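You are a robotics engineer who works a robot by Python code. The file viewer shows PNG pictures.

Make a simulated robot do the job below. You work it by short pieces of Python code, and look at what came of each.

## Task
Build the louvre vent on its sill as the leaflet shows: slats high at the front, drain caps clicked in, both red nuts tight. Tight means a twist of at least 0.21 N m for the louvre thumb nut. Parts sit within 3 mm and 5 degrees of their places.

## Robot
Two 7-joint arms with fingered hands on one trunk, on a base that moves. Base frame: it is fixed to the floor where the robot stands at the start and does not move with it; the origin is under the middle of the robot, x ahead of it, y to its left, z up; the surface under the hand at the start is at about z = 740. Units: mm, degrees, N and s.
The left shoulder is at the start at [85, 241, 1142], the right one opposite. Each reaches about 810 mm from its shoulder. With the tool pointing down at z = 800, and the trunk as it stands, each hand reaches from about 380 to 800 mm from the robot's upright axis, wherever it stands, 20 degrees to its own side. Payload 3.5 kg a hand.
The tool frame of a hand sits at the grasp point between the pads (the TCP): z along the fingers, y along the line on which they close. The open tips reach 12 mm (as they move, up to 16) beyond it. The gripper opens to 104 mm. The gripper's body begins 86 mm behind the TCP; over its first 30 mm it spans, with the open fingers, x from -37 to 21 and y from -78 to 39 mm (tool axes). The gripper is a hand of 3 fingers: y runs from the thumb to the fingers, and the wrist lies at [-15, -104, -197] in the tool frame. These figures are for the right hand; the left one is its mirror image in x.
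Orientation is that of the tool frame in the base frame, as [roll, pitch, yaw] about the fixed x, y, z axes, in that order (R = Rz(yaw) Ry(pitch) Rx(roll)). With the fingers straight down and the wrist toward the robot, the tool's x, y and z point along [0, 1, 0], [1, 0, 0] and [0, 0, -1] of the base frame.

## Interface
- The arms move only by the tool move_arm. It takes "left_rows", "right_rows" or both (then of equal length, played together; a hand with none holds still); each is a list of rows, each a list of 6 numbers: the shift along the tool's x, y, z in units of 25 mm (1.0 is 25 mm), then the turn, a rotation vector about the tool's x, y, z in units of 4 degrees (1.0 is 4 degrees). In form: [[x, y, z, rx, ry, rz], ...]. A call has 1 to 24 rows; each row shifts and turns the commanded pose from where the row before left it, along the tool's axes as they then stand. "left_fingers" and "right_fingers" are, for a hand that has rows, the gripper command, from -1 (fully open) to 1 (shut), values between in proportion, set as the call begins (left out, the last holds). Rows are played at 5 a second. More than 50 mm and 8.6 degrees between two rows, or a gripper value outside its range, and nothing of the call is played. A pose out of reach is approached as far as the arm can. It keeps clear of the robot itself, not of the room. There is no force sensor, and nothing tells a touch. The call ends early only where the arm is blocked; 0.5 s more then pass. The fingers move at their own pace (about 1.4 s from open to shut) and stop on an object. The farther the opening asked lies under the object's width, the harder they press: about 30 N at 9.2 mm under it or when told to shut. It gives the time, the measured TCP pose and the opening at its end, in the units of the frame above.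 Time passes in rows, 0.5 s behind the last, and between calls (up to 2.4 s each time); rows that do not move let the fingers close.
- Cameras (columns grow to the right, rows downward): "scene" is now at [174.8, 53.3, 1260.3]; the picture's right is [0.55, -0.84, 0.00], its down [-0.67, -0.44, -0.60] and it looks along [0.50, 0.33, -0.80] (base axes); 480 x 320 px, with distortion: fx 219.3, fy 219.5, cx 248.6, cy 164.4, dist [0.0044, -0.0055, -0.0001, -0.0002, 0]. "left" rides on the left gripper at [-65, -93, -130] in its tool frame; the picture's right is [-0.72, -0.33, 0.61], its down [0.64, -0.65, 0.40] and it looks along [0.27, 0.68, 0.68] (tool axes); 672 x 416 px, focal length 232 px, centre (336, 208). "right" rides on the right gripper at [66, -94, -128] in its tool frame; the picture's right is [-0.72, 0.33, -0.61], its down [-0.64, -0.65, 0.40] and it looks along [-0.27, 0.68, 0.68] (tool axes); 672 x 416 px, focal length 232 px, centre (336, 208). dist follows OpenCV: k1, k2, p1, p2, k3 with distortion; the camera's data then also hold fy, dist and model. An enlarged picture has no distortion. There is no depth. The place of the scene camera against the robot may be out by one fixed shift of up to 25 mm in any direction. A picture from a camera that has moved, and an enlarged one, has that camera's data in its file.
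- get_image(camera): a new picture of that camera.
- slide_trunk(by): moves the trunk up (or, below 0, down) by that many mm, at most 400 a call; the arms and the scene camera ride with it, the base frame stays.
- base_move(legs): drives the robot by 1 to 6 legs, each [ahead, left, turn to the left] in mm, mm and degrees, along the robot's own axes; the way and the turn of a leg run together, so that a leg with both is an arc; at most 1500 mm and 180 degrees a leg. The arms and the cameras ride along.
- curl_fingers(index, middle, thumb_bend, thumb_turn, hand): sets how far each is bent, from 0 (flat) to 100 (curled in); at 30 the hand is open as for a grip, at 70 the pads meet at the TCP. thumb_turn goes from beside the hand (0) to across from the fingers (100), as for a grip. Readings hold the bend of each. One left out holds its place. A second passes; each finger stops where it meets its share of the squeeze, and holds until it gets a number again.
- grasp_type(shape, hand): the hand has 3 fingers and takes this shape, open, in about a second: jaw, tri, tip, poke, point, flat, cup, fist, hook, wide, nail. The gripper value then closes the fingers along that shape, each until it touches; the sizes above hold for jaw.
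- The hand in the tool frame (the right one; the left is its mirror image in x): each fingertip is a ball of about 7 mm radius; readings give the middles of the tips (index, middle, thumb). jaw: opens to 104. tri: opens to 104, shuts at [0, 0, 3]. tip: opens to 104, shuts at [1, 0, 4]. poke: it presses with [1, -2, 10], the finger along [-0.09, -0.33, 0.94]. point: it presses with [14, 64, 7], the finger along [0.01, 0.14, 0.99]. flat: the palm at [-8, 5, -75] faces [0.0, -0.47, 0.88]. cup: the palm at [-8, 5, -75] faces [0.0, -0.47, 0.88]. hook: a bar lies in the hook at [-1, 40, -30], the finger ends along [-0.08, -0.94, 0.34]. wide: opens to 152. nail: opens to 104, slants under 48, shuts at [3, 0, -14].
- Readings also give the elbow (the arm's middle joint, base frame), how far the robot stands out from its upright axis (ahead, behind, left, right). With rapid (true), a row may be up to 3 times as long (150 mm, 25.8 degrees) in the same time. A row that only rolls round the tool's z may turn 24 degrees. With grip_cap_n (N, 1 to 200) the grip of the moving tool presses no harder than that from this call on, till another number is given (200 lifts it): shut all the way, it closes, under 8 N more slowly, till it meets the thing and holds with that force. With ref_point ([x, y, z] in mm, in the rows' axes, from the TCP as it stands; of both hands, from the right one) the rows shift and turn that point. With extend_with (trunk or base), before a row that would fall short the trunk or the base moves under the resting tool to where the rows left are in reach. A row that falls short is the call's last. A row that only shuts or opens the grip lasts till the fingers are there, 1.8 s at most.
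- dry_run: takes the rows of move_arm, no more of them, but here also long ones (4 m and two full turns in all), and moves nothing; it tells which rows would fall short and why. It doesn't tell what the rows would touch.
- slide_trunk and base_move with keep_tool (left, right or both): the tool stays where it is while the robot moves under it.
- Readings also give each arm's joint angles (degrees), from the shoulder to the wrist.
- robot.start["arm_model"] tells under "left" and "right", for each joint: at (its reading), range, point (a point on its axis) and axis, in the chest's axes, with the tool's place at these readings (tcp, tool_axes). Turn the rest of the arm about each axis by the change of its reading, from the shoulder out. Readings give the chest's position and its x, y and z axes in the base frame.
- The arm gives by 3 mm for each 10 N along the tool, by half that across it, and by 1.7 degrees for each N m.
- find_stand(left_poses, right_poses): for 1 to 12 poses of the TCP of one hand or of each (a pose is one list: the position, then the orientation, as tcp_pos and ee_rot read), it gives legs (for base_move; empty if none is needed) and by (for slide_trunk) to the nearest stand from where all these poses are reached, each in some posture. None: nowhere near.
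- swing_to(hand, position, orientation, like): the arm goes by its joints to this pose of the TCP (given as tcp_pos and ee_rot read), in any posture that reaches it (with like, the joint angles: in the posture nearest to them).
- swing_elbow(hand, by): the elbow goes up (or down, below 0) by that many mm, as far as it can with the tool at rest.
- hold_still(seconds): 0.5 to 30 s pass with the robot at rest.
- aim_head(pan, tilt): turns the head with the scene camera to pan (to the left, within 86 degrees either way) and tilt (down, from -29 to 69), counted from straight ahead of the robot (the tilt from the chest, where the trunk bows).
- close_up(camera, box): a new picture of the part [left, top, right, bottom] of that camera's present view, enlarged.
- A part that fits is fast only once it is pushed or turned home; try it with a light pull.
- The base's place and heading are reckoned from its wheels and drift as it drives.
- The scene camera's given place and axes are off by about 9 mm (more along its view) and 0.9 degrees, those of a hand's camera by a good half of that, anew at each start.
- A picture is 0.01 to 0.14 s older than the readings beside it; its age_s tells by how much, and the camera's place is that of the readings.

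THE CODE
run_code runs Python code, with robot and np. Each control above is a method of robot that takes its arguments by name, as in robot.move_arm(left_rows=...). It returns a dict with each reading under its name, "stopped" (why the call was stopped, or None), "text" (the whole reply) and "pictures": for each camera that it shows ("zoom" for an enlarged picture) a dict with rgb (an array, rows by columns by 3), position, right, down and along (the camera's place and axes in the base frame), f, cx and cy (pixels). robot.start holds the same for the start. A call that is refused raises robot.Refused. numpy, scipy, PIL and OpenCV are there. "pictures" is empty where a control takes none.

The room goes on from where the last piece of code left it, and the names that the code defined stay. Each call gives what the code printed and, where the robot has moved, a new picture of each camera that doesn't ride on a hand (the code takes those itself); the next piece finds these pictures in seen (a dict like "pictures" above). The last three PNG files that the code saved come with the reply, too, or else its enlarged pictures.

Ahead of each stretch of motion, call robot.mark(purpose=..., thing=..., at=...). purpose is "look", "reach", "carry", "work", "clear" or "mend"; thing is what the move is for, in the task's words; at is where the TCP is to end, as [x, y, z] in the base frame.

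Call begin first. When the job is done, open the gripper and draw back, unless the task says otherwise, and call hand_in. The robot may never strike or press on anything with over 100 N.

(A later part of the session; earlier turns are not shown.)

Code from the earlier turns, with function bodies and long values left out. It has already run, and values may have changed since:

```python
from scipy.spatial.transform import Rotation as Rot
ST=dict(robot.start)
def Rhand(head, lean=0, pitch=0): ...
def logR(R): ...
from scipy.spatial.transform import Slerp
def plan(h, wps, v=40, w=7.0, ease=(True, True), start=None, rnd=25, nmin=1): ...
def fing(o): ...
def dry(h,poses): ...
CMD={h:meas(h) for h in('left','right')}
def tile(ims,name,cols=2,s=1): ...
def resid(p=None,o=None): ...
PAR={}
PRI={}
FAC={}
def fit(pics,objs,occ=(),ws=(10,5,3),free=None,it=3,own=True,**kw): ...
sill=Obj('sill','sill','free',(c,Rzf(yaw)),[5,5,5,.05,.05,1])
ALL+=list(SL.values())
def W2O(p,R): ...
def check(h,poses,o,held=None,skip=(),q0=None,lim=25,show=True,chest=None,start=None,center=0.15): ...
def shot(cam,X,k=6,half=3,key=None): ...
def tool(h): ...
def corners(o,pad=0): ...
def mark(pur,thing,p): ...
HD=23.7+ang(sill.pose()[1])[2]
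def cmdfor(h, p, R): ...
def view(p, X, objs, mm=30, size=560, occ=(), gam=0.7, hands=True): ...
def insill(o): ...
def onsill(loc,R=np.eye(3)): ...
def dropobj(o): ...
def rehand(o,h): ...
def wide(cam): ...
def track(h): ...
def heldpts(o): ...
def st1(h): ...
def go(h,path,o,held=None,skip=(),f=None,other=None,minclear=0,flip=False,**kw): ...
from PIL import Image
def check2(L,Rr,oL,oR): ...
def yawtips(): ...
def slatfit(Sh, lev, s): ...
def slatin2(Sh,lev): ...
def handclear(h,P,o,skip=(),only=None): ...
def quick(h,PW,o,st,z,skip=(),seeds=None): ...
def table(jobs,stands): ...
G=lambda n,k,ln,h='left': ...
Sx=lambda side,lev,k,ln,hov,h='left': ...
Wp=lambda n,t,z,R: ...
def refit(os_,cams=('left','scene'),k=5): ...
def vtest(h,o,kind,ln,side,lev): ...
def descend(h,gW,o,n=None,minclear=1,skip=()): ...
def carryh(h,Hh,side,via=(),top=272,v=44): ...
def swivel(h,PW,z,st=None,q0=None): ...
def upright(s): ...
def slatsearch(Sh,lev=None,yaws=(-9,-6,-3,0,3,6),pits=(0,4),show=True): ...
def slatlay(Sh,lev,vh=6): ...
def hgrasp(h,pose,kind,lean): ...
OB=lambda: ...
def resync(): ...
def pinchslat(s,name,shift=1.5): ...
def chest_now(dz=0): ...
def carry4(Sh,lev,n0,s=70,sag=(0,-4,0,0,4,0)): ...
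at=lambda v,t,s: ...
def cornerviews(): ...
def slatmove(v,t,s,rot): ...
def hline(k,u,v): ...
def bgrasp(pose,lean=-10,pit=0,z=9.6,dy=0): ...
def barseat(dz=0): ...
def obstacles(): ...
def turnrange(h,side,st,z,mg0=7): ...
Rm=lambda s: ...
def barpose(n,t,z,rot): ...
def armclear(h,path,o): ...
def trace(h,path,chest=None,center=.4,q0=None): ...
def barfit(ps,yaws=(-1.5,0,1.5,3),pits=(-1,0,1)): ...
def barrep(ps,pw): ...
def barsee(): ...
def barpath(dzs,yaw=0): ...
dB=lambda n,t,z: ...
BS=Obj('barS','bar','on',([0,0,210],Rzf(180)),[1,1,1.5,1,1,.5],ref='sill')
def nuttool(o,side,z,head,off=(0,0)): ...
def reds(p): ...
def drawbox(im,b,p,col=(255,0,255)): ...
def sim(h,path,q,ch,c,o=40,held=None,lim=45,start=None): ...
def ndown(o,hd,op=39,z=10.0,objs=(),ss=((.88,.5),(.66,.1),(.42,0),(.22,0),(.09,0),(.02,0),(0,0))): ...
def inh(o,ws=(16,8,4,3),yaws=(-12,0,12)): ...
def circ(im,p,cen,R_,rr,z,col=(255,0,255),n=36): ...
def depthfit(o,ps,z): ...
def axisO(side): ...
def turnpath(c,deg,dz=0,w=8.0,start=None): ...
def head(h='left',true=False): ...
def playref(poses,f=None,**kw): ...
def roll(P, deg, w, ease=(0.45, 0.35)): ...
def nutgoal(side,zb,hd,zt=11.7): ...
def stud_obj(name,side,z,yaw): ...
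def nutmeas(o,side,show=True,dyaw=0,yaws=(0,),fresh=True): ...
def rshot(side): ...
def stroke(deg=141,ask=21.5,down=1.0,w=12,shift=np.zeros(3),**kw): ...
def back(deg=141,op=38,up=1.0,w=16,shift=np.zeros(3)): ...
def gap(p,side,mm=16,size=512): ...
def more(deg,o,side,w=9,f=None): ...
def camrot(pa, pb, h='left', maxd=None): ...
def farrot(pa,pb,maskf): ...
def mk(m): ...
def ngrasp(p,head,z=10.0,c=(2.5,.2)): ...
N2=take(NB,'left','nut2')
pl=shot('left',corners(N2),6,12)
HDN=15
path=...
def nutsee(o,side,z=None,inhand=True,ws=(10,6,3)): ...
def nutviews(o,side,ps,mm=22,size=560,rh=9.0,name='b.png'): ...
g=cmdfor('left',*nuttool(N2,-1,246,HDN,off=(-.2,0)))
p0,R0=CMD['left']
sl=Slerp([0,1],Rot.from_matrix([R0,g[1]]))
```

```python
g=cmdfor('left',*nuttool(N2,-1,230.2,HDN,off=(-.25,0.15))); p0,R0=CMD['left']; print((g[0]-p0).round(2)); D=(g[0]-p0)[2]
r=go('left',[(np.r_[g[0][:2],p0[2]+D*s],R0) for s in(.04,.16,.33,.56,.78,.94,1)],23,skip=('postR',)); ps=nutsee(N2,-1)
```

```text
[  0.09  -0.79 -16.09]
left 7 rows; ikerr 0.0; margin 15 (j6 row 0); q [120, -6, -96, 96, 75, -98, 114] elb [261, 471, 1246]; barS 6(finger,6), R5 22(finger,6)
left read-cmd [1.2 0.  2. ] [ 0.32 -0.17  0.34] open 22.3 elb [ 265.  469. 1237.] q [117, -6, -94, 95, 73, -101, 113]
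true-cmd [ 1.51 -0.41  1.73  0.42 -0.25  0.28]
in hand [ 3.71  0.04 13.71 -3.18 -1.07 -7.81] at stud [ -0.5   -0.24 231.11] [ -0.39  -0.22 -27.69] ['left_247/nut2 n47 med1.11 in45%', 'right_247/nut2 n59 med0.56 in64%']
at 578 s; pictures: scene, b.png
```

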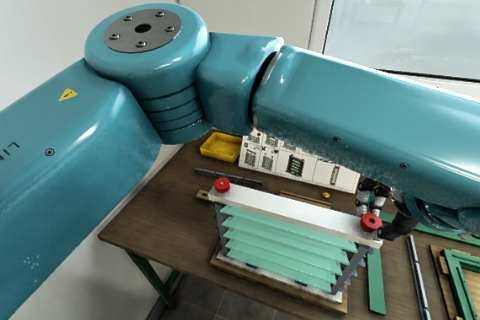

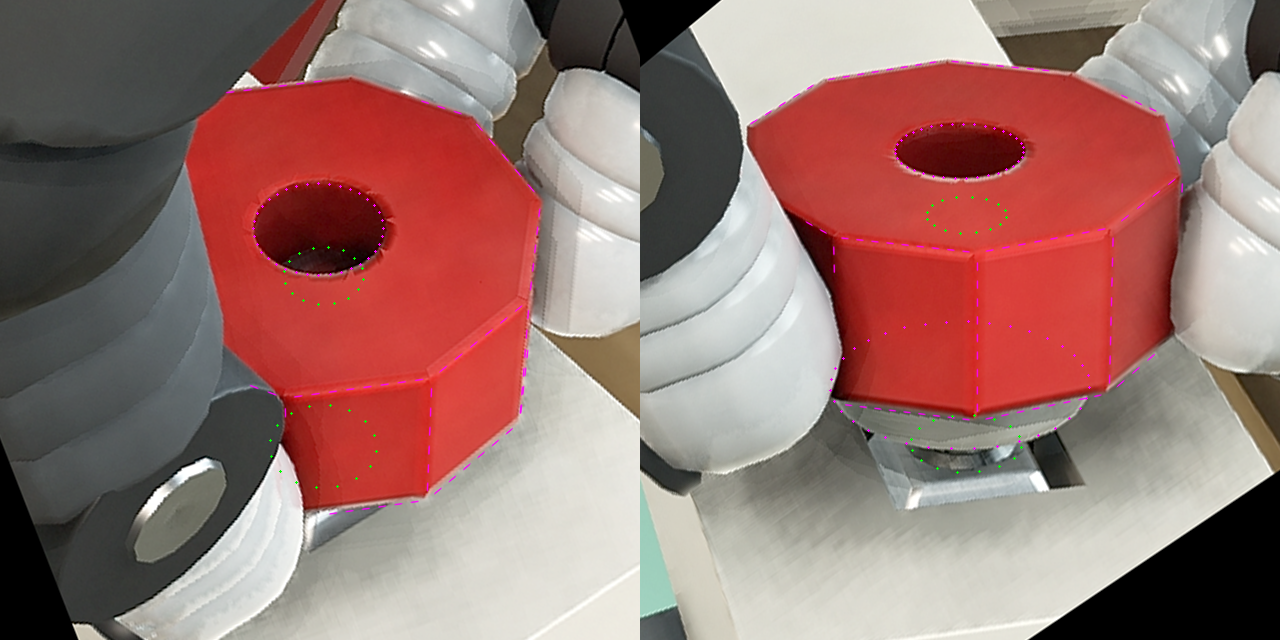

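```python
c=axisO(-1)+dB(-.3,0,0); path=turnpath(c,-165,dz=-.6,w=8.2,start=(CMD['left'][0]+[0,0,-.6],CMD['left'][1])); print(len(path)); check2(path[::2],[CMD['right']],23,63)
mark('work','red thumb nut',path[-1][0])
r=go('left',path,23,skip=('postR',)); print(ST['left_fingertips'])
dropobj(N2); NR=stud_obj('nutR',-1,230.6,-27.7)
def nutmeas(o,side,show=True,dyaw=0,yaws=(0,)):
    c=onsill([0,128*side,240])[0]; X=np.vstack([corners(o),c+[0,0,-20]]); dropobj(o)
    ps=[shot('left',X,6,10),shot('right',X,6,12)]; pw=[wide('left'),wide('right')]
    fit(ps+pw,[sill,BS]+[x for x in ALL if x.geo in('holder',)],ALL+[o],ws=(8,4,3),free=[p['d'] for p in ps],seg=30); track('left')
    v0=PAR[o.pn].copy(); res=[]
    for y in yaws:
        v=v0.copy(); v[5]+=dyaw+y; v[[0,3,4]]=0; v[1]=128*side; dropobj(o); PAR[o.pn]=v; PRI[o.pn]=(v.copy(),np.array([.2,.2,1.5,.3,.3,8])); fit(ps,[o],ALL,ws=(12,6,3),seg=14)
        res.append((sum((abs(f['f']())<1.5).sum() for k,f in FAC.items() if k[0]=='e' and f['o']==o.name),PAR[o.pn].copy()))
    res.sort(key=lambda r:-r[0]); PAR[o.pn]=res[0][1]; p,a=insill(o); tp,tR=tool('left')
    print('nut',(p-[0,128*side,0]).round(2),a,'rot',PAR[o.pn][5].round(1),'in tool',((o.pose()[0]-tp)@tR).round(1),'head true',round(head(true=True),2),'cmd',round(head(),2),[int(r[0]) for r in res])
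    if show: nutviews(o,side,ps)
    return ps
ps=nutmeas(NR,-1,dyaw=-163,yaws=(-8,0,8))
```

```text
22
between arms [59, 57, 55, 56, 58, 58, 63, 70, 71, 72, 72]
left 22 rows; ikerr 0.0; margin 13 (j6 row 21); q [96, -4, -68, 58, 113, -102, -83] elb [280, 487, 1138]; barS 5(finger,17), S5 20(thumb,5), R5 21(finger,21)
left read-cmd [ 2.1 -1.7  2. ] [-0.07  0.12  0.25] open 23.7 elb [ 280.  490. 1161.] q [101, -2, -78, 58, 123, -97, -85]
[[-6.9, 16.9, 3.7], [11.4, 19.5, 4.1], [-0.6, -18.7, 2.6]]
true-cmd [ 1.63 -0.91  1.74  0.03  0.06  0.15]
nut [ -0.53  -0.56 230.76] [  0.54   0.3  168.7 ] rot -163.6 in tool [ 4.   0.6 12.9] head true -150.02 cmd -150.25 [85, 72, 57]
at 583 s; pictures: scene, b.png
```

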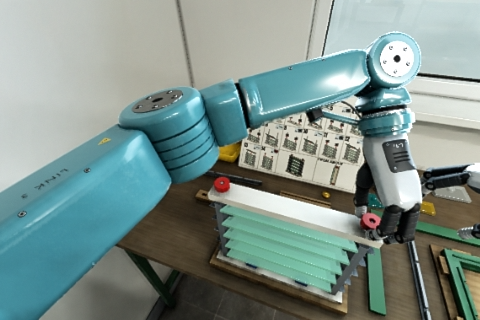

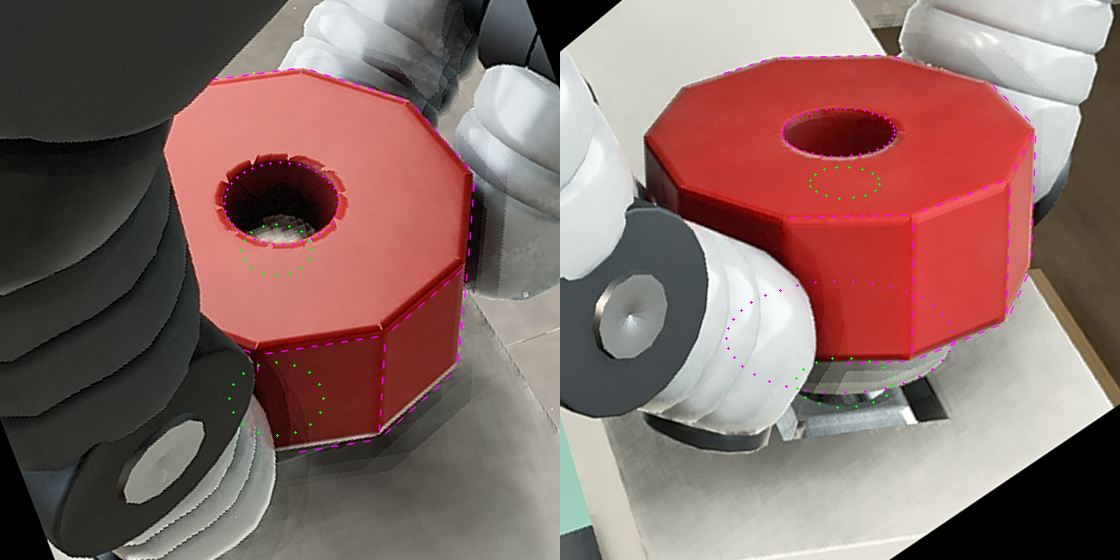

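```python
REF=np.array([2.6,0,0]); gW=nutgoal(-1,230.6,-150); gW=(gW[0]+dB(-.35,-.2,0),gW[1]); g=cmdfor('left',*gW); p0,R0=CMD['left']; print((g[0]-p0).round(2),np.degrees(logR(g[1]@R0.T)).round(2))
path=[(p0,R0),g]+roll(g,-178,16); q,b=check('left',path,38,lim=8,center=.1); check2(path,[CMD['right']],38,63); t=dry('left',path); print(t[:30])
if t.startswith('every'):
    r=playref(path,f=fing(38)); st1('left'); ps=nutmeas(NR,-1,yaws=(0,))
```

```text
[ 1.07 -1.31  2.55] [2.   1.36 0.01]
left 15 rows; ikerr 0.0; margin 7 (j6 row 14); q [114, -8, -91, 92, 74, -108, 123] elb [268, 461, 1221]; barS 5(thumb,0)
between arms [72, 71, 71, 71, 70, 64, 56, 52, 53, 52, 52, 56, 64, 52, 47]
every row is in reach
left fin
left read-cmd [ 1.8 -0.5  2.2] [0.24 0.14 0.16] open 37.7 elb [ 258.  459. 1246.] q [121, -9, -96, 91, 80, -102, 124]
true-cmd [ 1.95 -0.14  1.78  0.32  0.09  0.1 ]
nut [ -0.39  -0.03 230.48] [  0.39   0.11 169.23] rot -163.1 in tool [ 2.5 -0.8 15.6] head true 27.95 cmd 27.77 [109]
at 587 s; pictures: scene, b.png
```

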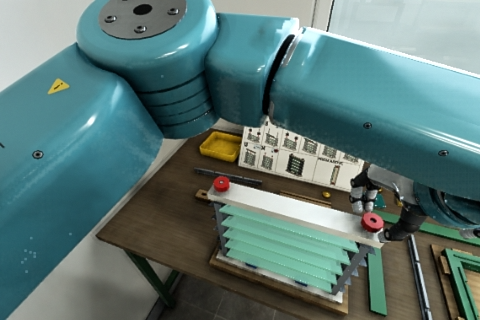

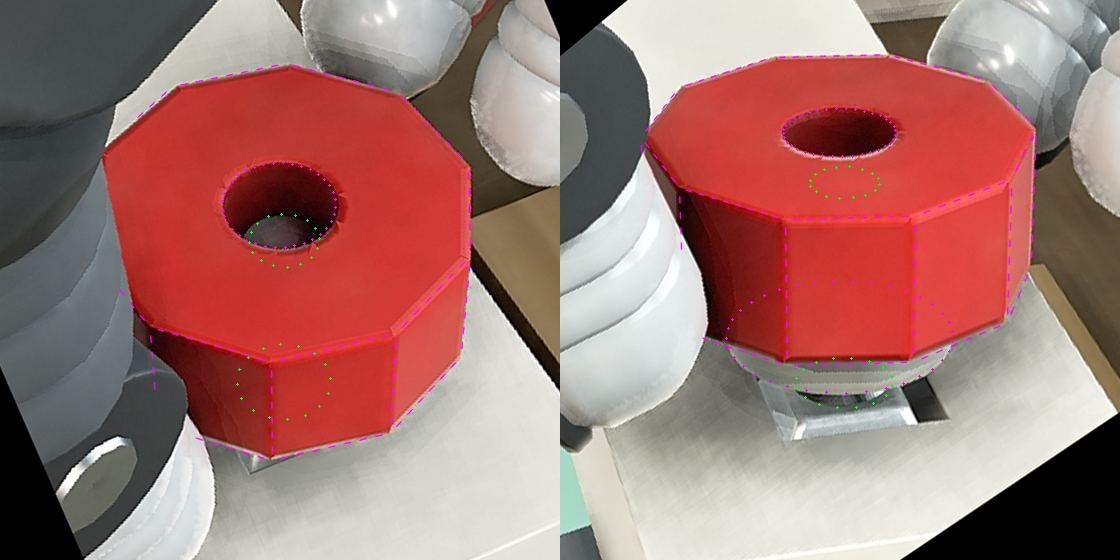

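```python
for i in range(3):
    stroke(deg=178,down=1.0); back(deg=178,up=0.4); ps=nutmeas(NR,-1,show=(i==2),dyaw=-174,yaws=(-8,0,8))
```

```text
left read-cmd [ 1.7 -0.6  1.2] [-0.02 -0.03 -0.04] open 24.8 elb [ 278.  480. 1170.] q [103, -5, -81, 54, 125, -98, -86]
[[-5.6, 17.4, 4.1], [10.4, 18.3, 4.3], [-0.2, -20.0, 2.3]]
left read-cmd [ 0.9 -1.   0.8] [ 0.51  0.31 -0.04] open 38.3 elb [ 256.  457. 1252.] q [122, -9, -97, 91, 81, -102, 124]
true-cmd [ 0.7  -0.46  0.69  0.55  0.23 -0.03]
nut [ -0.13   0.06 229.63] [ -0.    -0.   -12.35] rot -344.6 in tool [ 1.6  0.5 14.7] head true 27.81 cmd 27.77 [77, 64, 50]
left read-cmd [ 2.  -2.5  2.5] [-0.    0.33 -0.14] open 22.0 elb [ 280.  480. 1169.] q [104, -5, -81, 54, 125, -98, -86]
[[-5.0, 17.9, 2.9], [10.8, 17.0, 4.0], [-0.3, -19.4, 3.6]]
left read-cmd [ 2.2 -1.7  1. ] [ 0.18  0.07 -0.24] open 36.9 elb [ 255.  457. 1258.] q [123, -9, -98, 91, 82, -100, 124]
true-cmd [ 1.44 -1.    0.88  0.29 -0.03 -0.31]
nut [  0.02   0.39 228.57] [  0.07   0.   170.2 ] rot -522.1 in tool [ 2.8  0.7 15.4] head true 27.54 cmd 27.77 [98, 97, 57]
left read-cmd [ 0.7 -1.4  1.1] [ 0.02  0.19 -0.24] open 23.8 elb [ 281.  480. 1170.] q [103, -5, -81, 54, 125, -98, -86]
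[[-5.8, 17.2, 3.1], [11.2, 18.0, 3.7], [0.1, -19.1, 3.1]]
left read-cmd [ 2.3 -2.2  1.1] [ 0.36 -0.34 -0.04] open 39.0 elb [ 258.  456. 1243.] q [121, -9, -96, 91, 80, -102, 124]
true-cmd [ 1.96 -1.09  0.5   0.42 -0.28 -0.13]
nut [ -0.34   0.02 228.12] [ -0.     0.   -12.24] rot -704.5 in tool [ 3.2 -0.1 14.8] head true 27.72 cmd 27.77 [102, 74, 64]
at 616 s; pictures: scene, b.png
```

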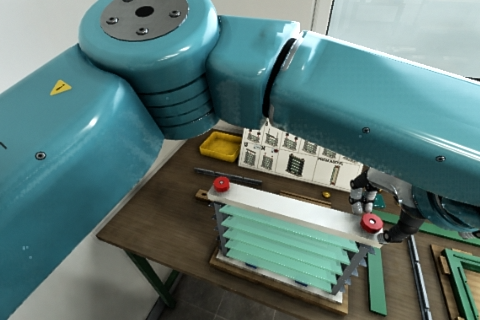

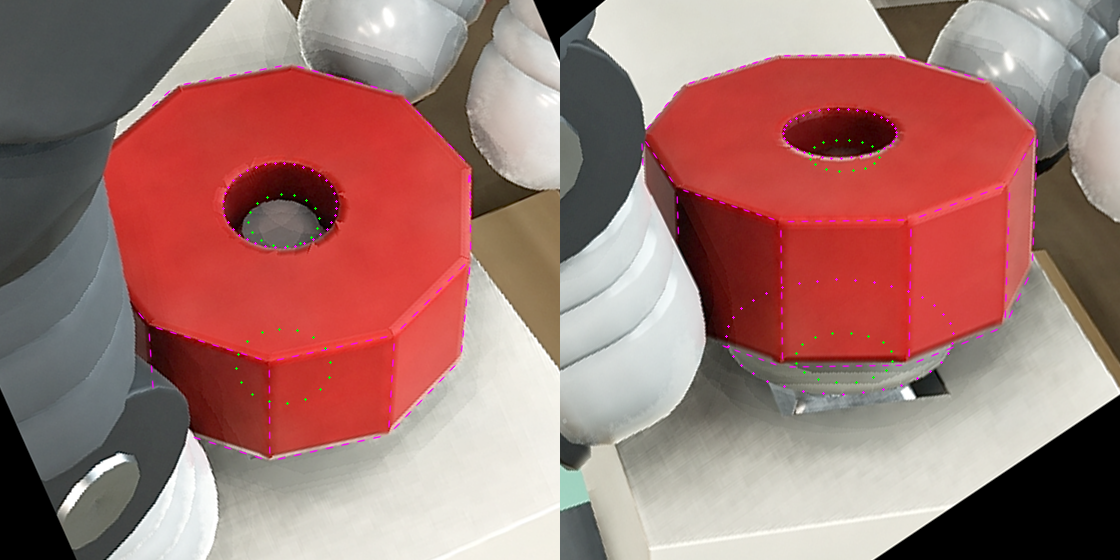

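```python
for i in range(3):
    stroke(deg=178,down=1.0); back(deg=178,up=0.4); ps=nutmeas(NR,-1,show=(i==2),dyaw=-179,yaws=(-8,0,8))
```

```text
left read-cmd [ 0.7 -0.2  1.6] [-0.08 -0.11 -0.04] open 24.6 elb [ 280.  481. 1166.] q [103, -4, -81, 54, 124, -98, -86]
[[-5.4, 17.4, 3.3], [10.4, 17.5, 3.7], [0.0, -18.6, 2.0]]
left read-cmd [ 0.7 -1.7  1.1] [ 0.1   0.13 -0.14] open 37.9 elb [ 254.  456. 1252.] q [122, -9, -98, 91, 82, -100, 124]
true-cmd [ 0.8  -0.91  0.1   0.22  0.08 -0.27]
nut [ -0.17   0.01 227.44] [  0.01   0.01 163.75] rot -888.5 in tool [ 2.   0.7 14.5] head true 27.57 cmd 27.77 [88, 68, 66]
left read-cmd [1.7 0.4 2.7] [ 0.04  0.05 -0.54] open 23.2 elb [ 278.  480. 1167.] q [103, -5, -81, 54, 125, -98, -86]
[[-6.6, 16.5, 4.5], [10.8, 19.2, 2.5], [1.3, -20.1, 3.4]]
left read-cmd [ 1.8 -1.3  0.4] [ 0.32  0.08 -0.34] open 36.0 elb [ 254.  458. 1255.] q [121, -9, -98, 91, 81, -100, 124]
true-cmd [ 0.95 -0.83  0.51  0.38  0.13 -0.44]
nut [  0.11   0.38 226.17] [ -0.    -0.   -17.39] rot -1069.7 in tool [ 2.2  1.  15.6] head true 27.4 cmd 27.77 [88, 77, 75]
left read-cmd [ 1.5 -1.3  2.2] [ 0.24  0.15 -0.54] open 21.4 elb [ 279.  477. 1169.] q [104, -5, -82, 54, 125, -98, -86]
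[[-5.9, 17.1, 4.6], [11.5, 19.2, 3.8], [0.0, -18.4, 2.7]]
left read-cmd [ 1.3 -0.9  0.9] [ 0.27 -0.14 -0.54] open 36.3 elb [ 256.  457. 1256.] q [122, -9, -98, 92, 81, -100, 124]
true-cmd [ 1.74 -0.35  0.73  0.56 -0.22 -0.8 ]
nut [ -0.35  -0.07 226.3 ] [  0.01  -0.01 166.34] rot -1246.0 in tool [ 2.4 -0.6 15.1] head true 27.05 cmd 27.77 [108, 98, 81]
at 645 s; pictures: scene, b.png
```

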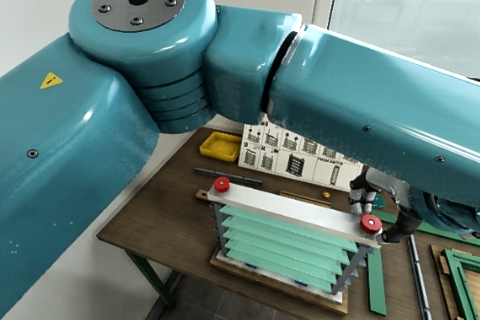

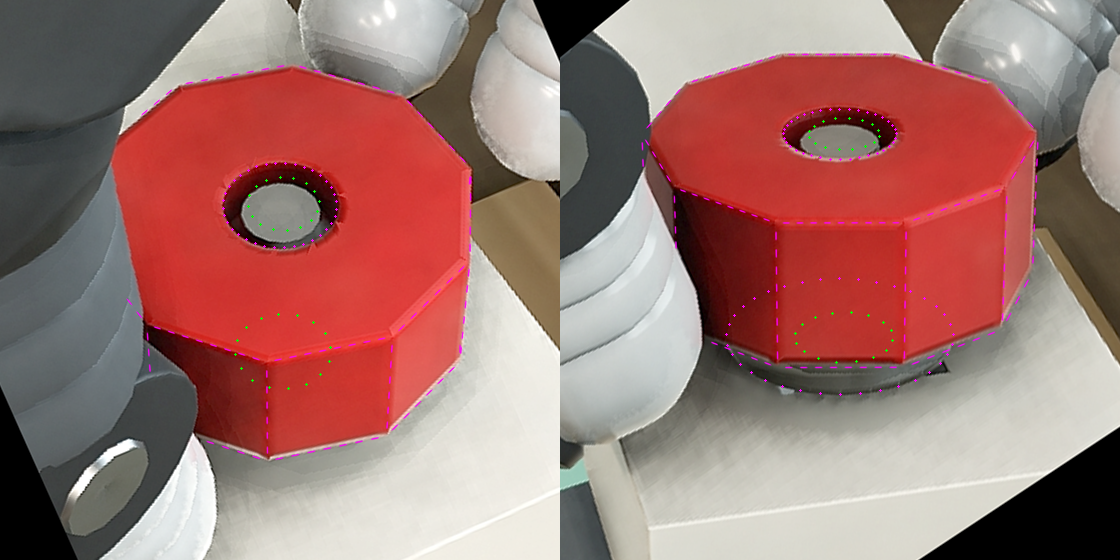

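```python
stroke(deg=165,down=1.0); ps=nutmeas(NR,-1,dyaw=-165,yaws=(-8,0,8,16))
```

```text
left read-cmd [ 1.9 -0.6  1.4] [ 0.25  0.28 -0.54] open 22.0 elb [ 285.  505. 1160.] q [101, 1, -79, 63, 122, -90, -72]
[[-5.6, 18.5, 3.1], [11.0, 18.1, 4.2], [-0.2, -20.3, 3.0]]
true-cmd [ 1.89 -0.96  0.51  0.24  0.34 -0.72]
nut [ -0.22  -0.84 226.13] [-0.    0.    1.67] rot -1410.6 in tool [ 3.   0.4 14. ] head true -137.87 cmd -137.23 [61, 51, 44, 35]
at 650 s; pictures: scene, b.png
```

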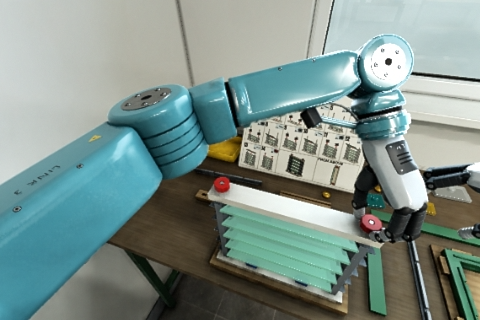

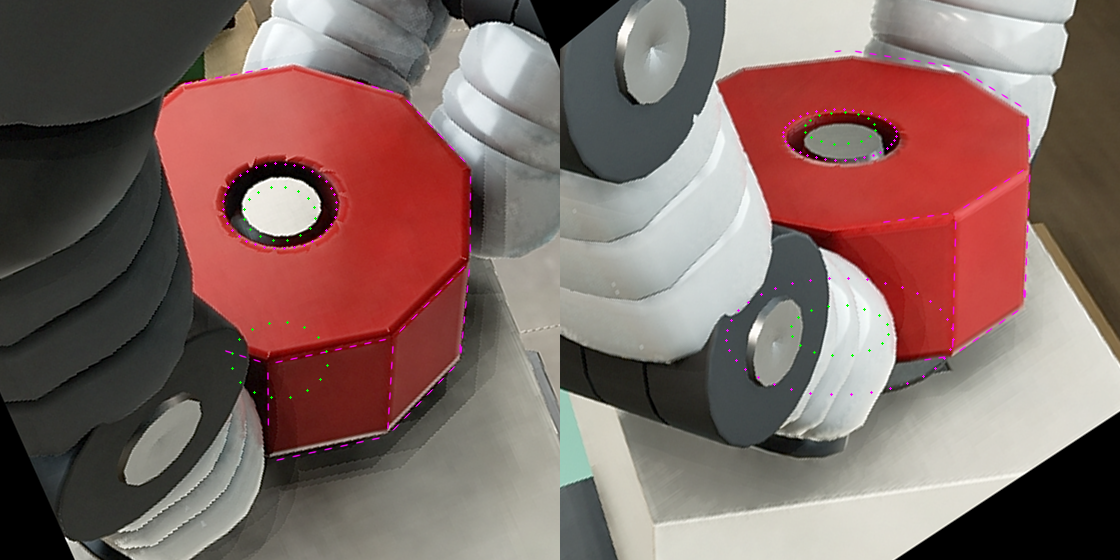

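```python
p0,R0=CMD['left']; newREF=np.array([-3.,1.2,0]); a=(p0+R0@(REF-newREF)+[0,0,.5],R0); REF=newREF
path=[(p0,R0),a]+roll(a,-165,16); t=dry('left',path); print(t[:30]); check2(path,[CMD['right']],41,63)
r=playref(path,f=fing(41)); st1('left'); ps=nutmeas(NR,-1,yaws=(0,)); pr0=wide('right')
```

```text
every row is in reach
left fin
between arms [71, 65, 66, 66, 60, 54, 51, 53, 54, 55, 61, 69, 55, 49]
left read-cmd [ 2.5 -2.8  2.3] [ 0.19 -0.08 -0.24] open 41.3 elb [ 259.  464. 1241.] q [119, -8, -95, 93, 79, -104, 125]
true-cmd [ 1.28 -1.13  1.48  0.27  0.01 -0.42]
nut [  0.18   0.6  225.18] [-0.  -0.   1.6] rot -1410.7 in tool [-2.7  2.4 16.5] head true 27.43 cmd 27.77 [109]
at 654 s; pictures: scene, b.png
```

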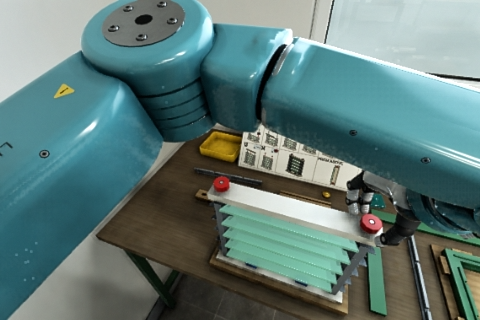

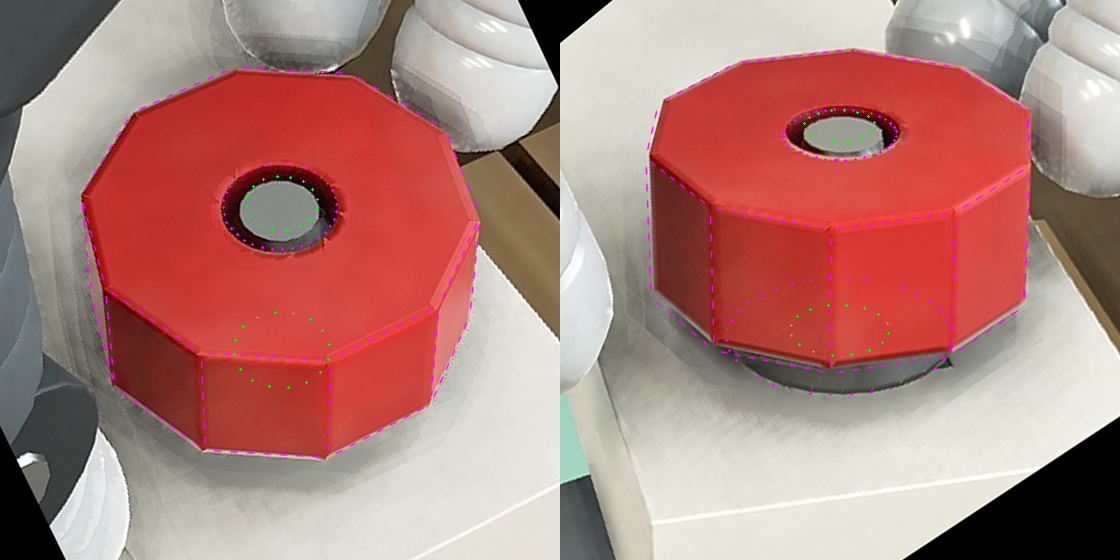

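```python
y0=PAR[NR.pn][5]
stroke(deg=44,ask=18.3,down=1.5,w=9); ps=nutmeas(NR,-1,dyaw=-30,yaws=(-12,-4,4,12)); print('nut',round(y0-PAR[NR.pn][5],1),[PAR[p['d']].round(2) for p in ps]); pr1=wide('right')
Image.fromarray(np.hstack([pr0['rgb'][:600,140:620],pr1['rgb'][:600,140:620]])).save('a.png')
```

```text
left read-cmd [1.  1.  4.2] [ 0.06 -0.15 -0.44] open 22.8 elb [ 275.  542. 1234.] q [117, 8, -94, 109, 68, -80, 88]
[[-5.7, 20.2, 3.6], [11.0, 14.9, 1.2], [-1.1, -17.6, 1.3]]
true-cmd [ 0.91  0.53  2.23  0.19 -0.25 -0.18]
nut [  0.27   0.49 225.52] [ -0.    -0.   -42.05] rot -1454.4 in tool [-3.7  2.1 15.4] head true -16.33 cmd -16.23 [67, 65, 59, 49]
nut 43.7 [array([-0.15,  0.02, -1.02,  0.08, -0.12,  0.26]), array([-0.56,  0.37, -0.98, -0.15, -0.02, -0.09])]
at 657 s; pictures: scene, b.png, a.png
```

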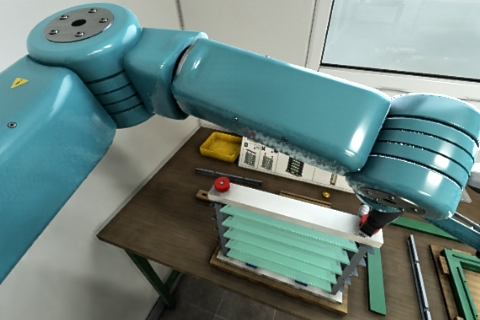

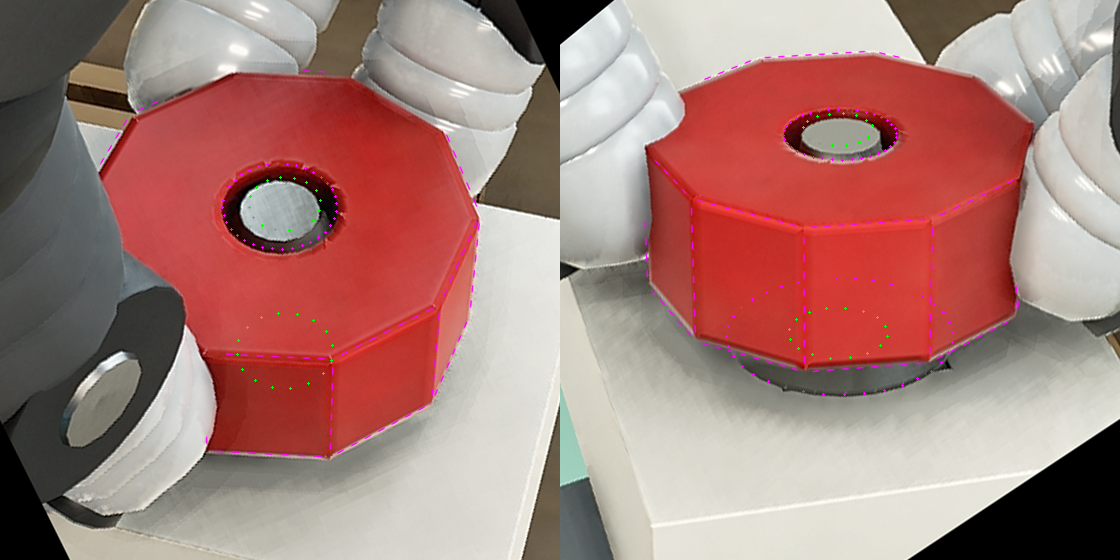

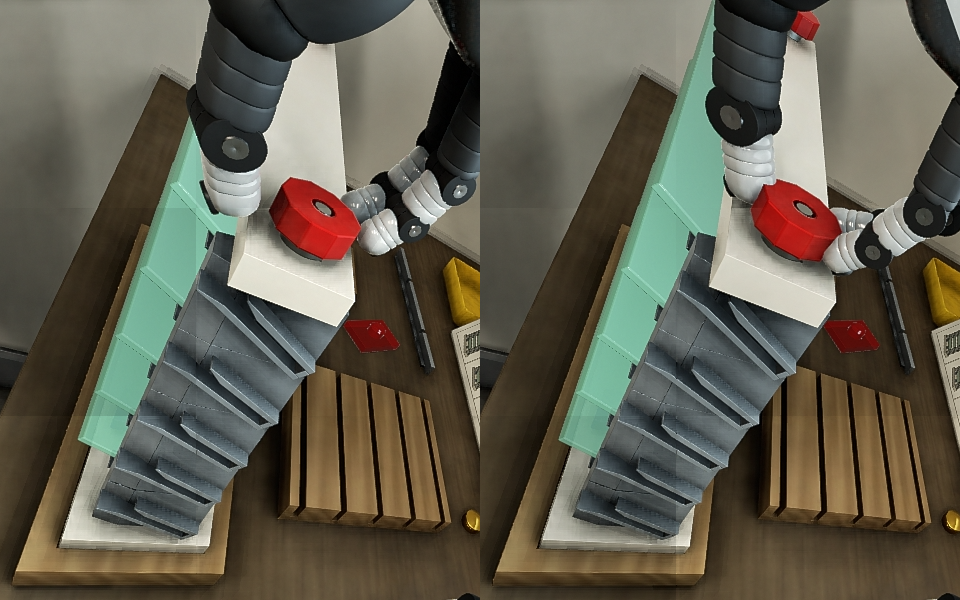

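```python
def more(deg,o,side,w=9,f=None):
    y0=PAR[o.pn][5]; path=roll(CMD['left'],deg,w); r=playref(path,f=f); st1('left'); print(ST['left_fingertips'])
    ps=nutmeas(o,side,dyaw=-deg/2,yaws=(-8,0,8)); d=(y0-PAR[o.pn][5]+8)%36-8; PAR[o.pn][5]=y0-d; print('   hand',deg,'nut',round(d,1),'yaw err',round(head(true=True)-head(),2)); return d
d=more(16,NR,-1)
if d>13: d=more(16,NR,-1)
pr1=wide('right'); Image.fromarray(np.hstack([pr0['rgb'][:600,140:620],pr1['rgb'][:600,140:620]])).save('a.png')
```

```text
left read-cmd [1.1 0.5 4.1] [ 0.58 -0.34 -0.24] open 22.6 elb [ 277.  569. 1225.] q [115, 12, -93, 110, 68, -71, 71]
[[-5.7, 20.2, 3.6], [11.0, 14.9, 1.2], [-1.1, -17.6, 1.3]]
true-cmd [ 0.98  0.05  2.63  0.59 -0.48 -0.24]
nut [  0.22  -0.17 225.7 ] [ -0.   -0.  -56.7] rot -1469.0 in tool [-3.7  2.4 15.6] head true -32.4 cmd -32.23 [77, 68, 45]
   hand 16 nut 14.6 yaw err -0.17
left read-cmd [ 1.6 -1.2  2.9] [ 0.27 -0.39 -0.24] open 22.8 elb [ 274.  586. 1215.] q [113, 16, -92, 108, 74, -62, 51]
[[-5.7, 20.2, 3.6], [10.9, 14.7, 2.7], [-1.1, -17.6, 1.3]]
true-cmd [ 1.24 -0.11  2.75  0.38 -0.51 -0.37]
nut [  0.24  -0.25 225.81] [ -0.    -0.   -69.58] rot -1481.9 in tool [-3.3  2.2 15.6] head true -48.52 cmd -48.23 [65, 60, 58]
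   hand 16 nut 12.9 yaw err -0.29
at 659 s; pictures: scene, b.png, a.png
```

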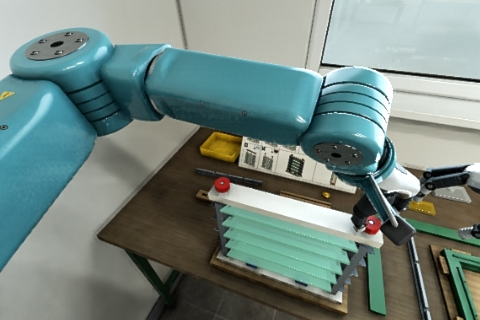

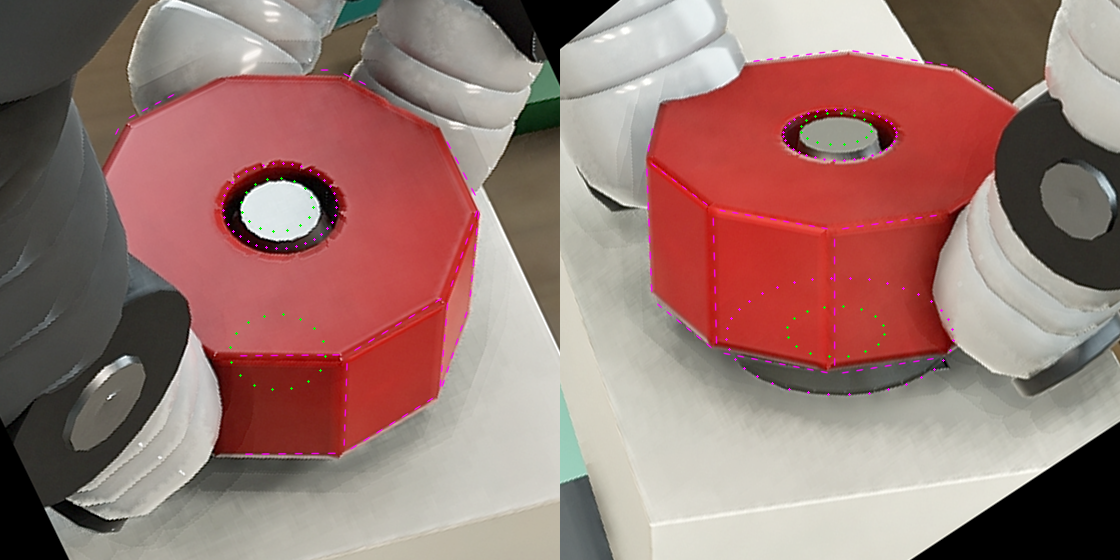

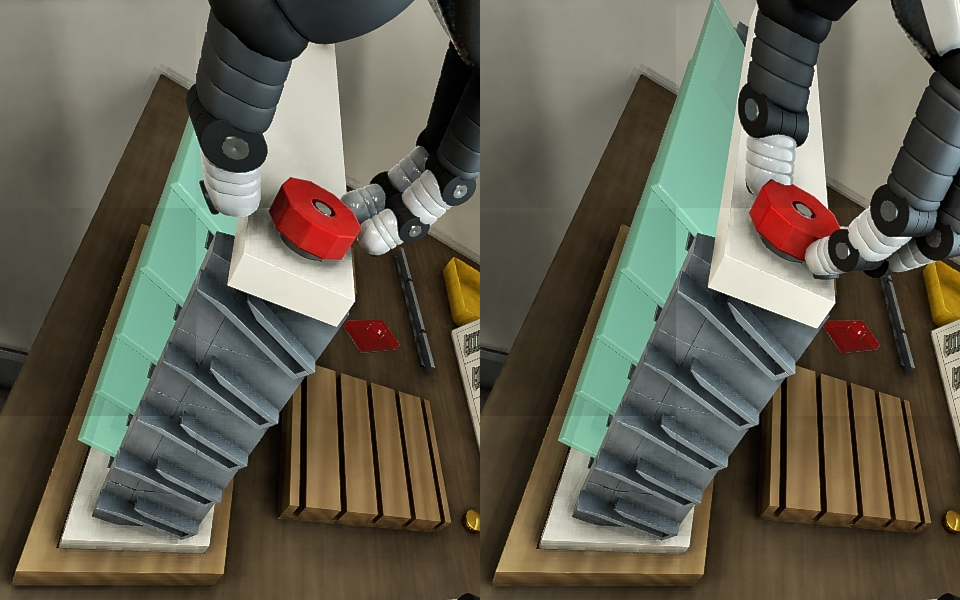

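```python
d=more(14,NR,-1)
pr1=wide('right'); Image.fromarray(np.hstack([pr0['rgb'][:600,140:620],pr1['rgb'][:600,140:620]])).save('a.png')
```

```text
left read-cmd [ 1.3 -1.1  2.9] [ 0.42 -0.27 -0.44] open 22.5 elb [ 275.  596. 1202.] q [110, 18, -90, 104, 82, -58, 29]
[[-5.6, 19.0, 3.5], [10.9, 14.7, 2.7], [-0.4, -17.1, 2.1]]
true-cmd [ 1.22 -0.09  2.53  0.4  -0.39 -0.44]
nut [  0.27  -0.47 225.75] [ -0.    -0.   -83.16] rot -1495.5 in tool [-3.1  2.6 15.4] head true -62.59 cmd -62.23 [65, 60, 42]
   hand 14 nut 13.6 yaw err -0.36
at 661 s; pictures: scene, b.png, a.png
```

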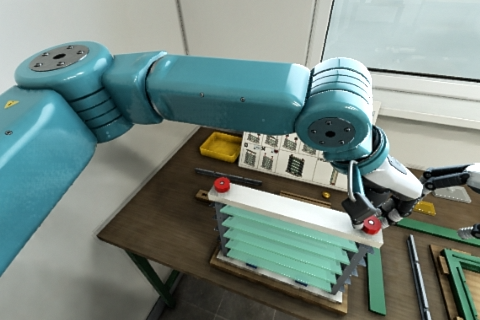

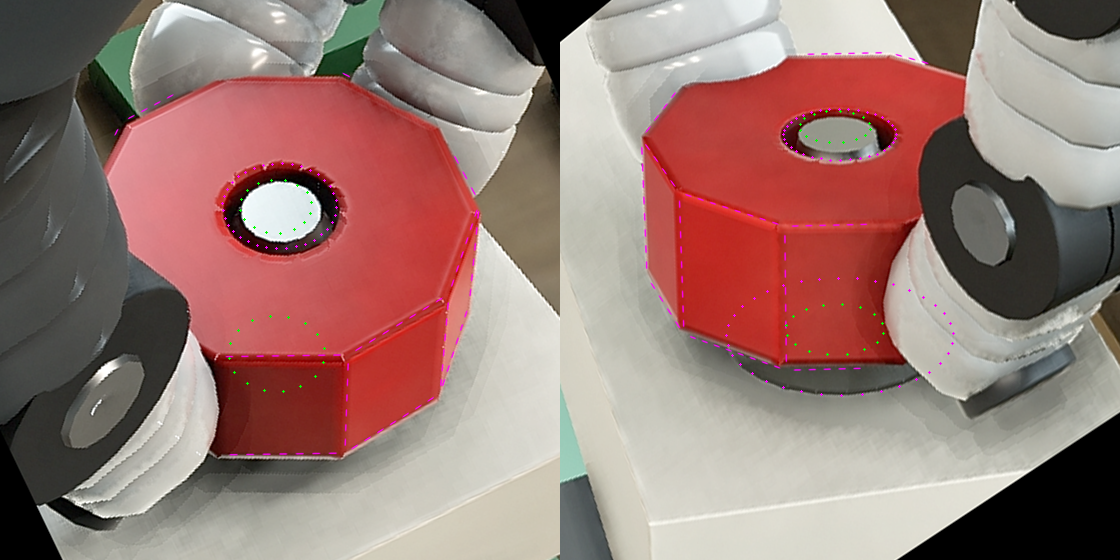

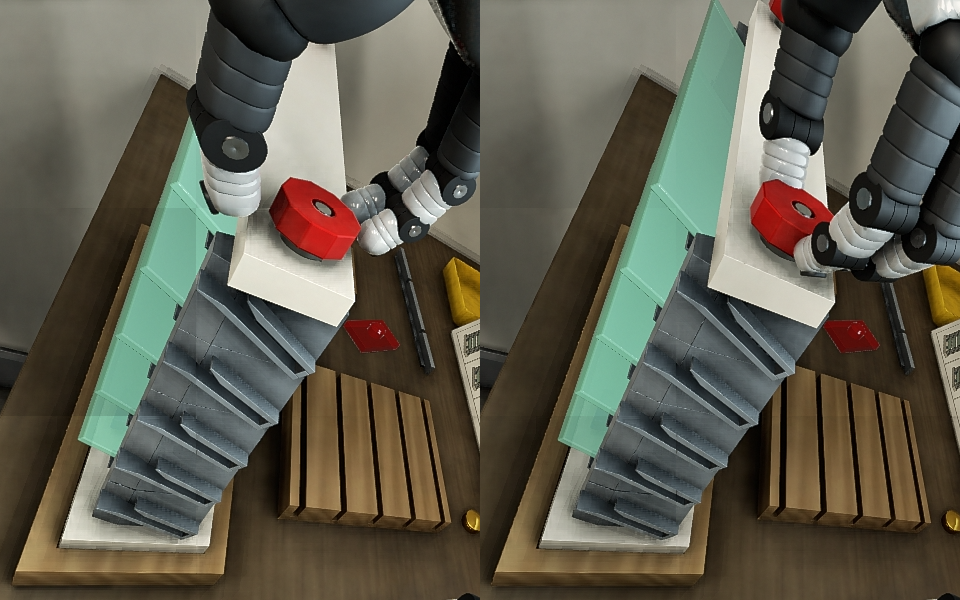

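```python
d=20
while d>16 and head()>-125: d=more(20,NR,-1)
pr1=wide('right'); Image.fromarray(np.hstack([pr0['rgb'][:600,140:620],pr1['rgb'][:600,140:620]])).save('a.png')
```

```text
left read-cmd [ 1.3 -1.1  2.4] [ 0.19 -0.21 -0.24] open 22.5 elb [ 276.  590. 1180.] q [105, 17, -85, 96, 97, -59, -3]
[[-6.6, 20.3, 4.5], [10.9, 14.7, 2.7], [-0.4, -17.1, 2.1]]
true-cmd [ 1.59 -0.54  2.17  0.29 -0.34 -0.29]
nut [  0.14  -0.36 225.94] [  -0.      0.   -102.87] rot -1515.2 in tool [-2.8  1.8 14.9] head true -82.45 cmd -82.23 [50, 48, 35]
   hand 20 nut 19.7 yaw err -0.22
left read-cmd [ 1.6 -0.1  2.4] [ 0.21  0.19 -0.14] open 22.8 elb [ 284.  571. 1161.] q [102, 13, -81, 85, 110, -68, -32]
[[-4.8, 20.0, 3.7], [10.9, 14.7, 2.7], [-0.5, -17.0, 1.7]]
true-cmd [ 2.17  0.16  2.47  0.32  0.03 -0.23]
nut [  0.12  -0.29 226.15] [  -0.      0.   -118.49] rot -1530.8 in tool [-3.3  2.2 15. ] head true -102.38 cmd -102.23 [37, 36, 27]
   hand 20 nut 15.6 yaw err -0.15
at 663 s; pictures: scene, b.png, a.png
```

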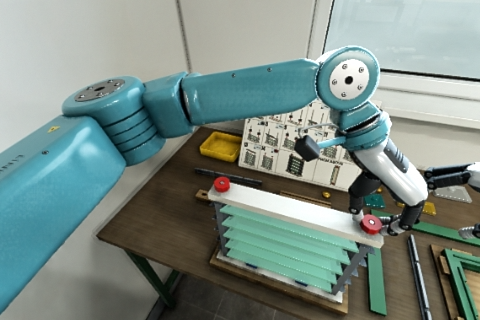

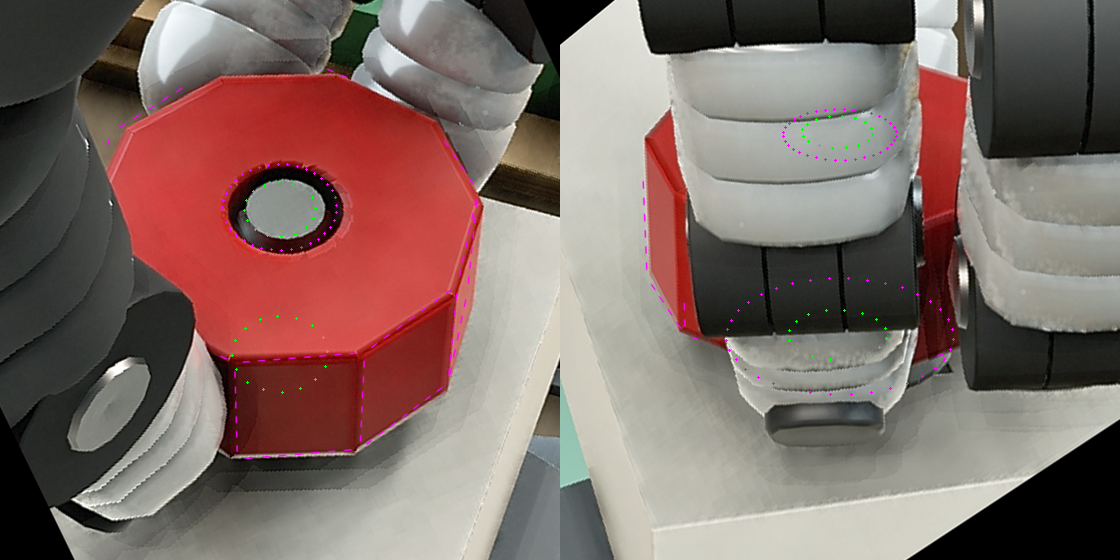

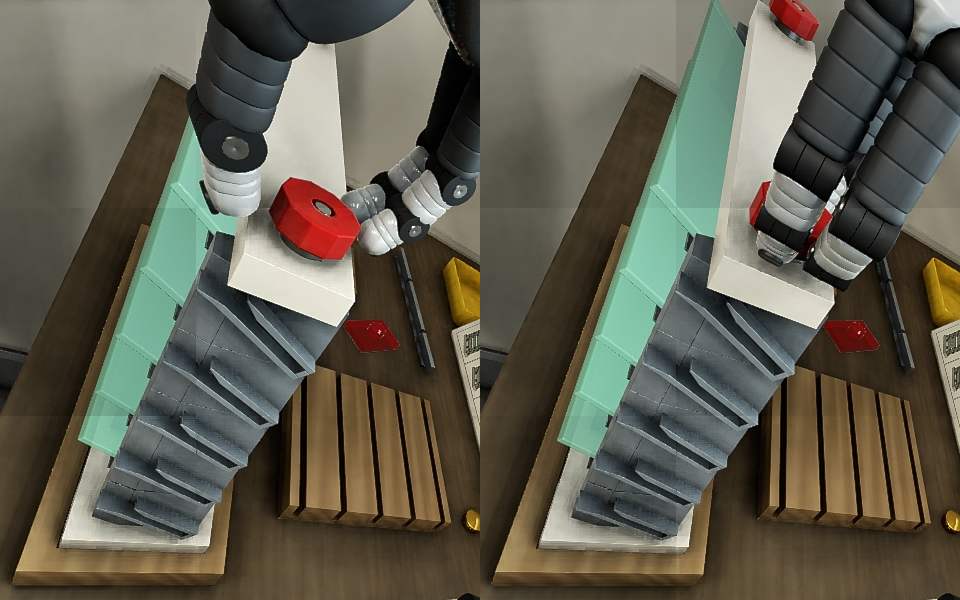

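```python
st1('left'); print(head(),REF,PAR[NR.pn].round(2),ST['left_fingertips'],ST.get('time'))
ps=nutmeas(NR,-1,yaws=(-4,0,4))
```

```text
left read-cmd [ 1.6 -0.1  2.4] [ 0.21  0.19 -0.14] open 22.8 elb [ 284.  571. 1161.] q [102, 13, -81, 85, 110, -68, -32]
-102.22851254488378 [-3.   1.2  0. ] [    0.12  -128.29   226.15     0.01     0.03 -1530.79] [[-4.8, 20.0, 3.7], [10.9, 14.7, 2.7], [-0.5, -17.0, 1.7]] None
true-cmd [ 2.1   0.25  2.65  0.34 -0.   -0.26]
nut [ -0.18  -0.35 226.12] [  -0.      0.   -120.44] rot -1532.7 in tool [-3.5  2.5 15.2] head true -102.41 cmd -102.23 [39, 37, 33]
at 663 s; pictures: b.png
```

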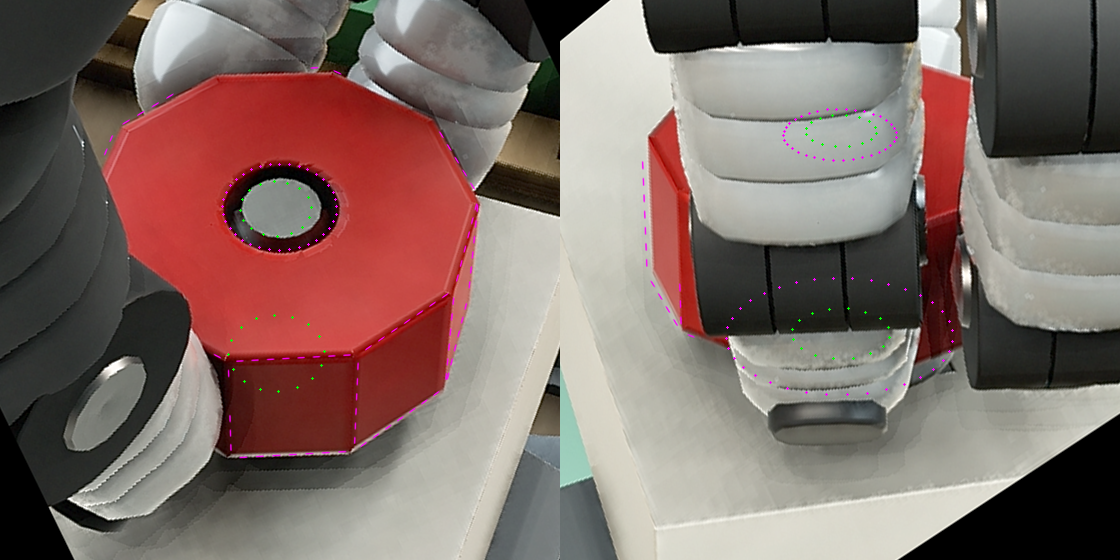

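```python
mark('work','red thumb nut',CMD['left'][0])
d=16
while d>12 and head()>-135: d=more(16,NR,-1)
pr1=wide('right'); Image.fromarray(np.hstack([pr0['rgb'][:600,140:620],pr1['rgb'][:600,140:620]])).save('a.png')
```

```text
left read-cmd [ 1.7 -0.2  2.9] [ 0.15  0.14 -0.14] open 23.5 elb [ 283.  545. 1153.] q [100, 7, -78, 75, 115, -78, -51]
[[-4.8, 20.0, 3.7], [10.9, 14.7, 2.7], [-0.5, -17.0, 1.7]]
true-cmd [ 2.07  0.03  2.21  0.12  0.16 -0.18]
nut [ -0.48  -0.28 226.02] [  -0.      0.   -134.56] rot -1546.9 in tool [-3.4  2.3 14.9] head true -118.33 cmd -118.23 [44, 44, 29]
   hand 16 nut 14.1 yaw err -0.1
left read-cmd [ 3.  -1.7  2.3] [ 0.22 -0.02 -0.14] open 23.2 elb [ 287.  508. 1154.] q [101, 1, -77, 64, 120, -89, -69]
[[-6.0, 19.8, 4.0], [10.9, 14.7, 2.7], [-0.5, -17.0, 1.7]]
true-cmd [ 2.82 -0.84  1.37  0.11  0.24  0.  ]
nut [ -0.55  -0.53 225.67] [  -0.      0.   -148.89] rot -1561.2 in tool [-4.   2.1 14.4] head true -134.15 cmd -134.23 [55, 51, 38]
   hand 16 nut 14.3 yaw err 0.08
left read-cmd [ 2.8 -0.9  2.1] [0.04 0.05 0.16] open 23.3 elb [ 281.  469. 1175.] q [105, -6, -84, 51, 128, -97, -88]
[[-6.0, 19.8, 4.0], [9.6, 15.0, 3.4], [-1.7, -16.4, 1.8]]
true-cmd [ 3.05 -0.91  2.1   0.01  0.23  0.3 ]
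nut [ -0.73  -0.24 225.81] [   0.      0.   -160.57] rot -1572.9 in tool [-4.3  2.4 15. ] head true -149.85 cmd -150.23 [67, 59, 36]
   hand 16 nut 11.7 yaw err 0.37
at 666 s; pictures: scene, b.png, a.png
```

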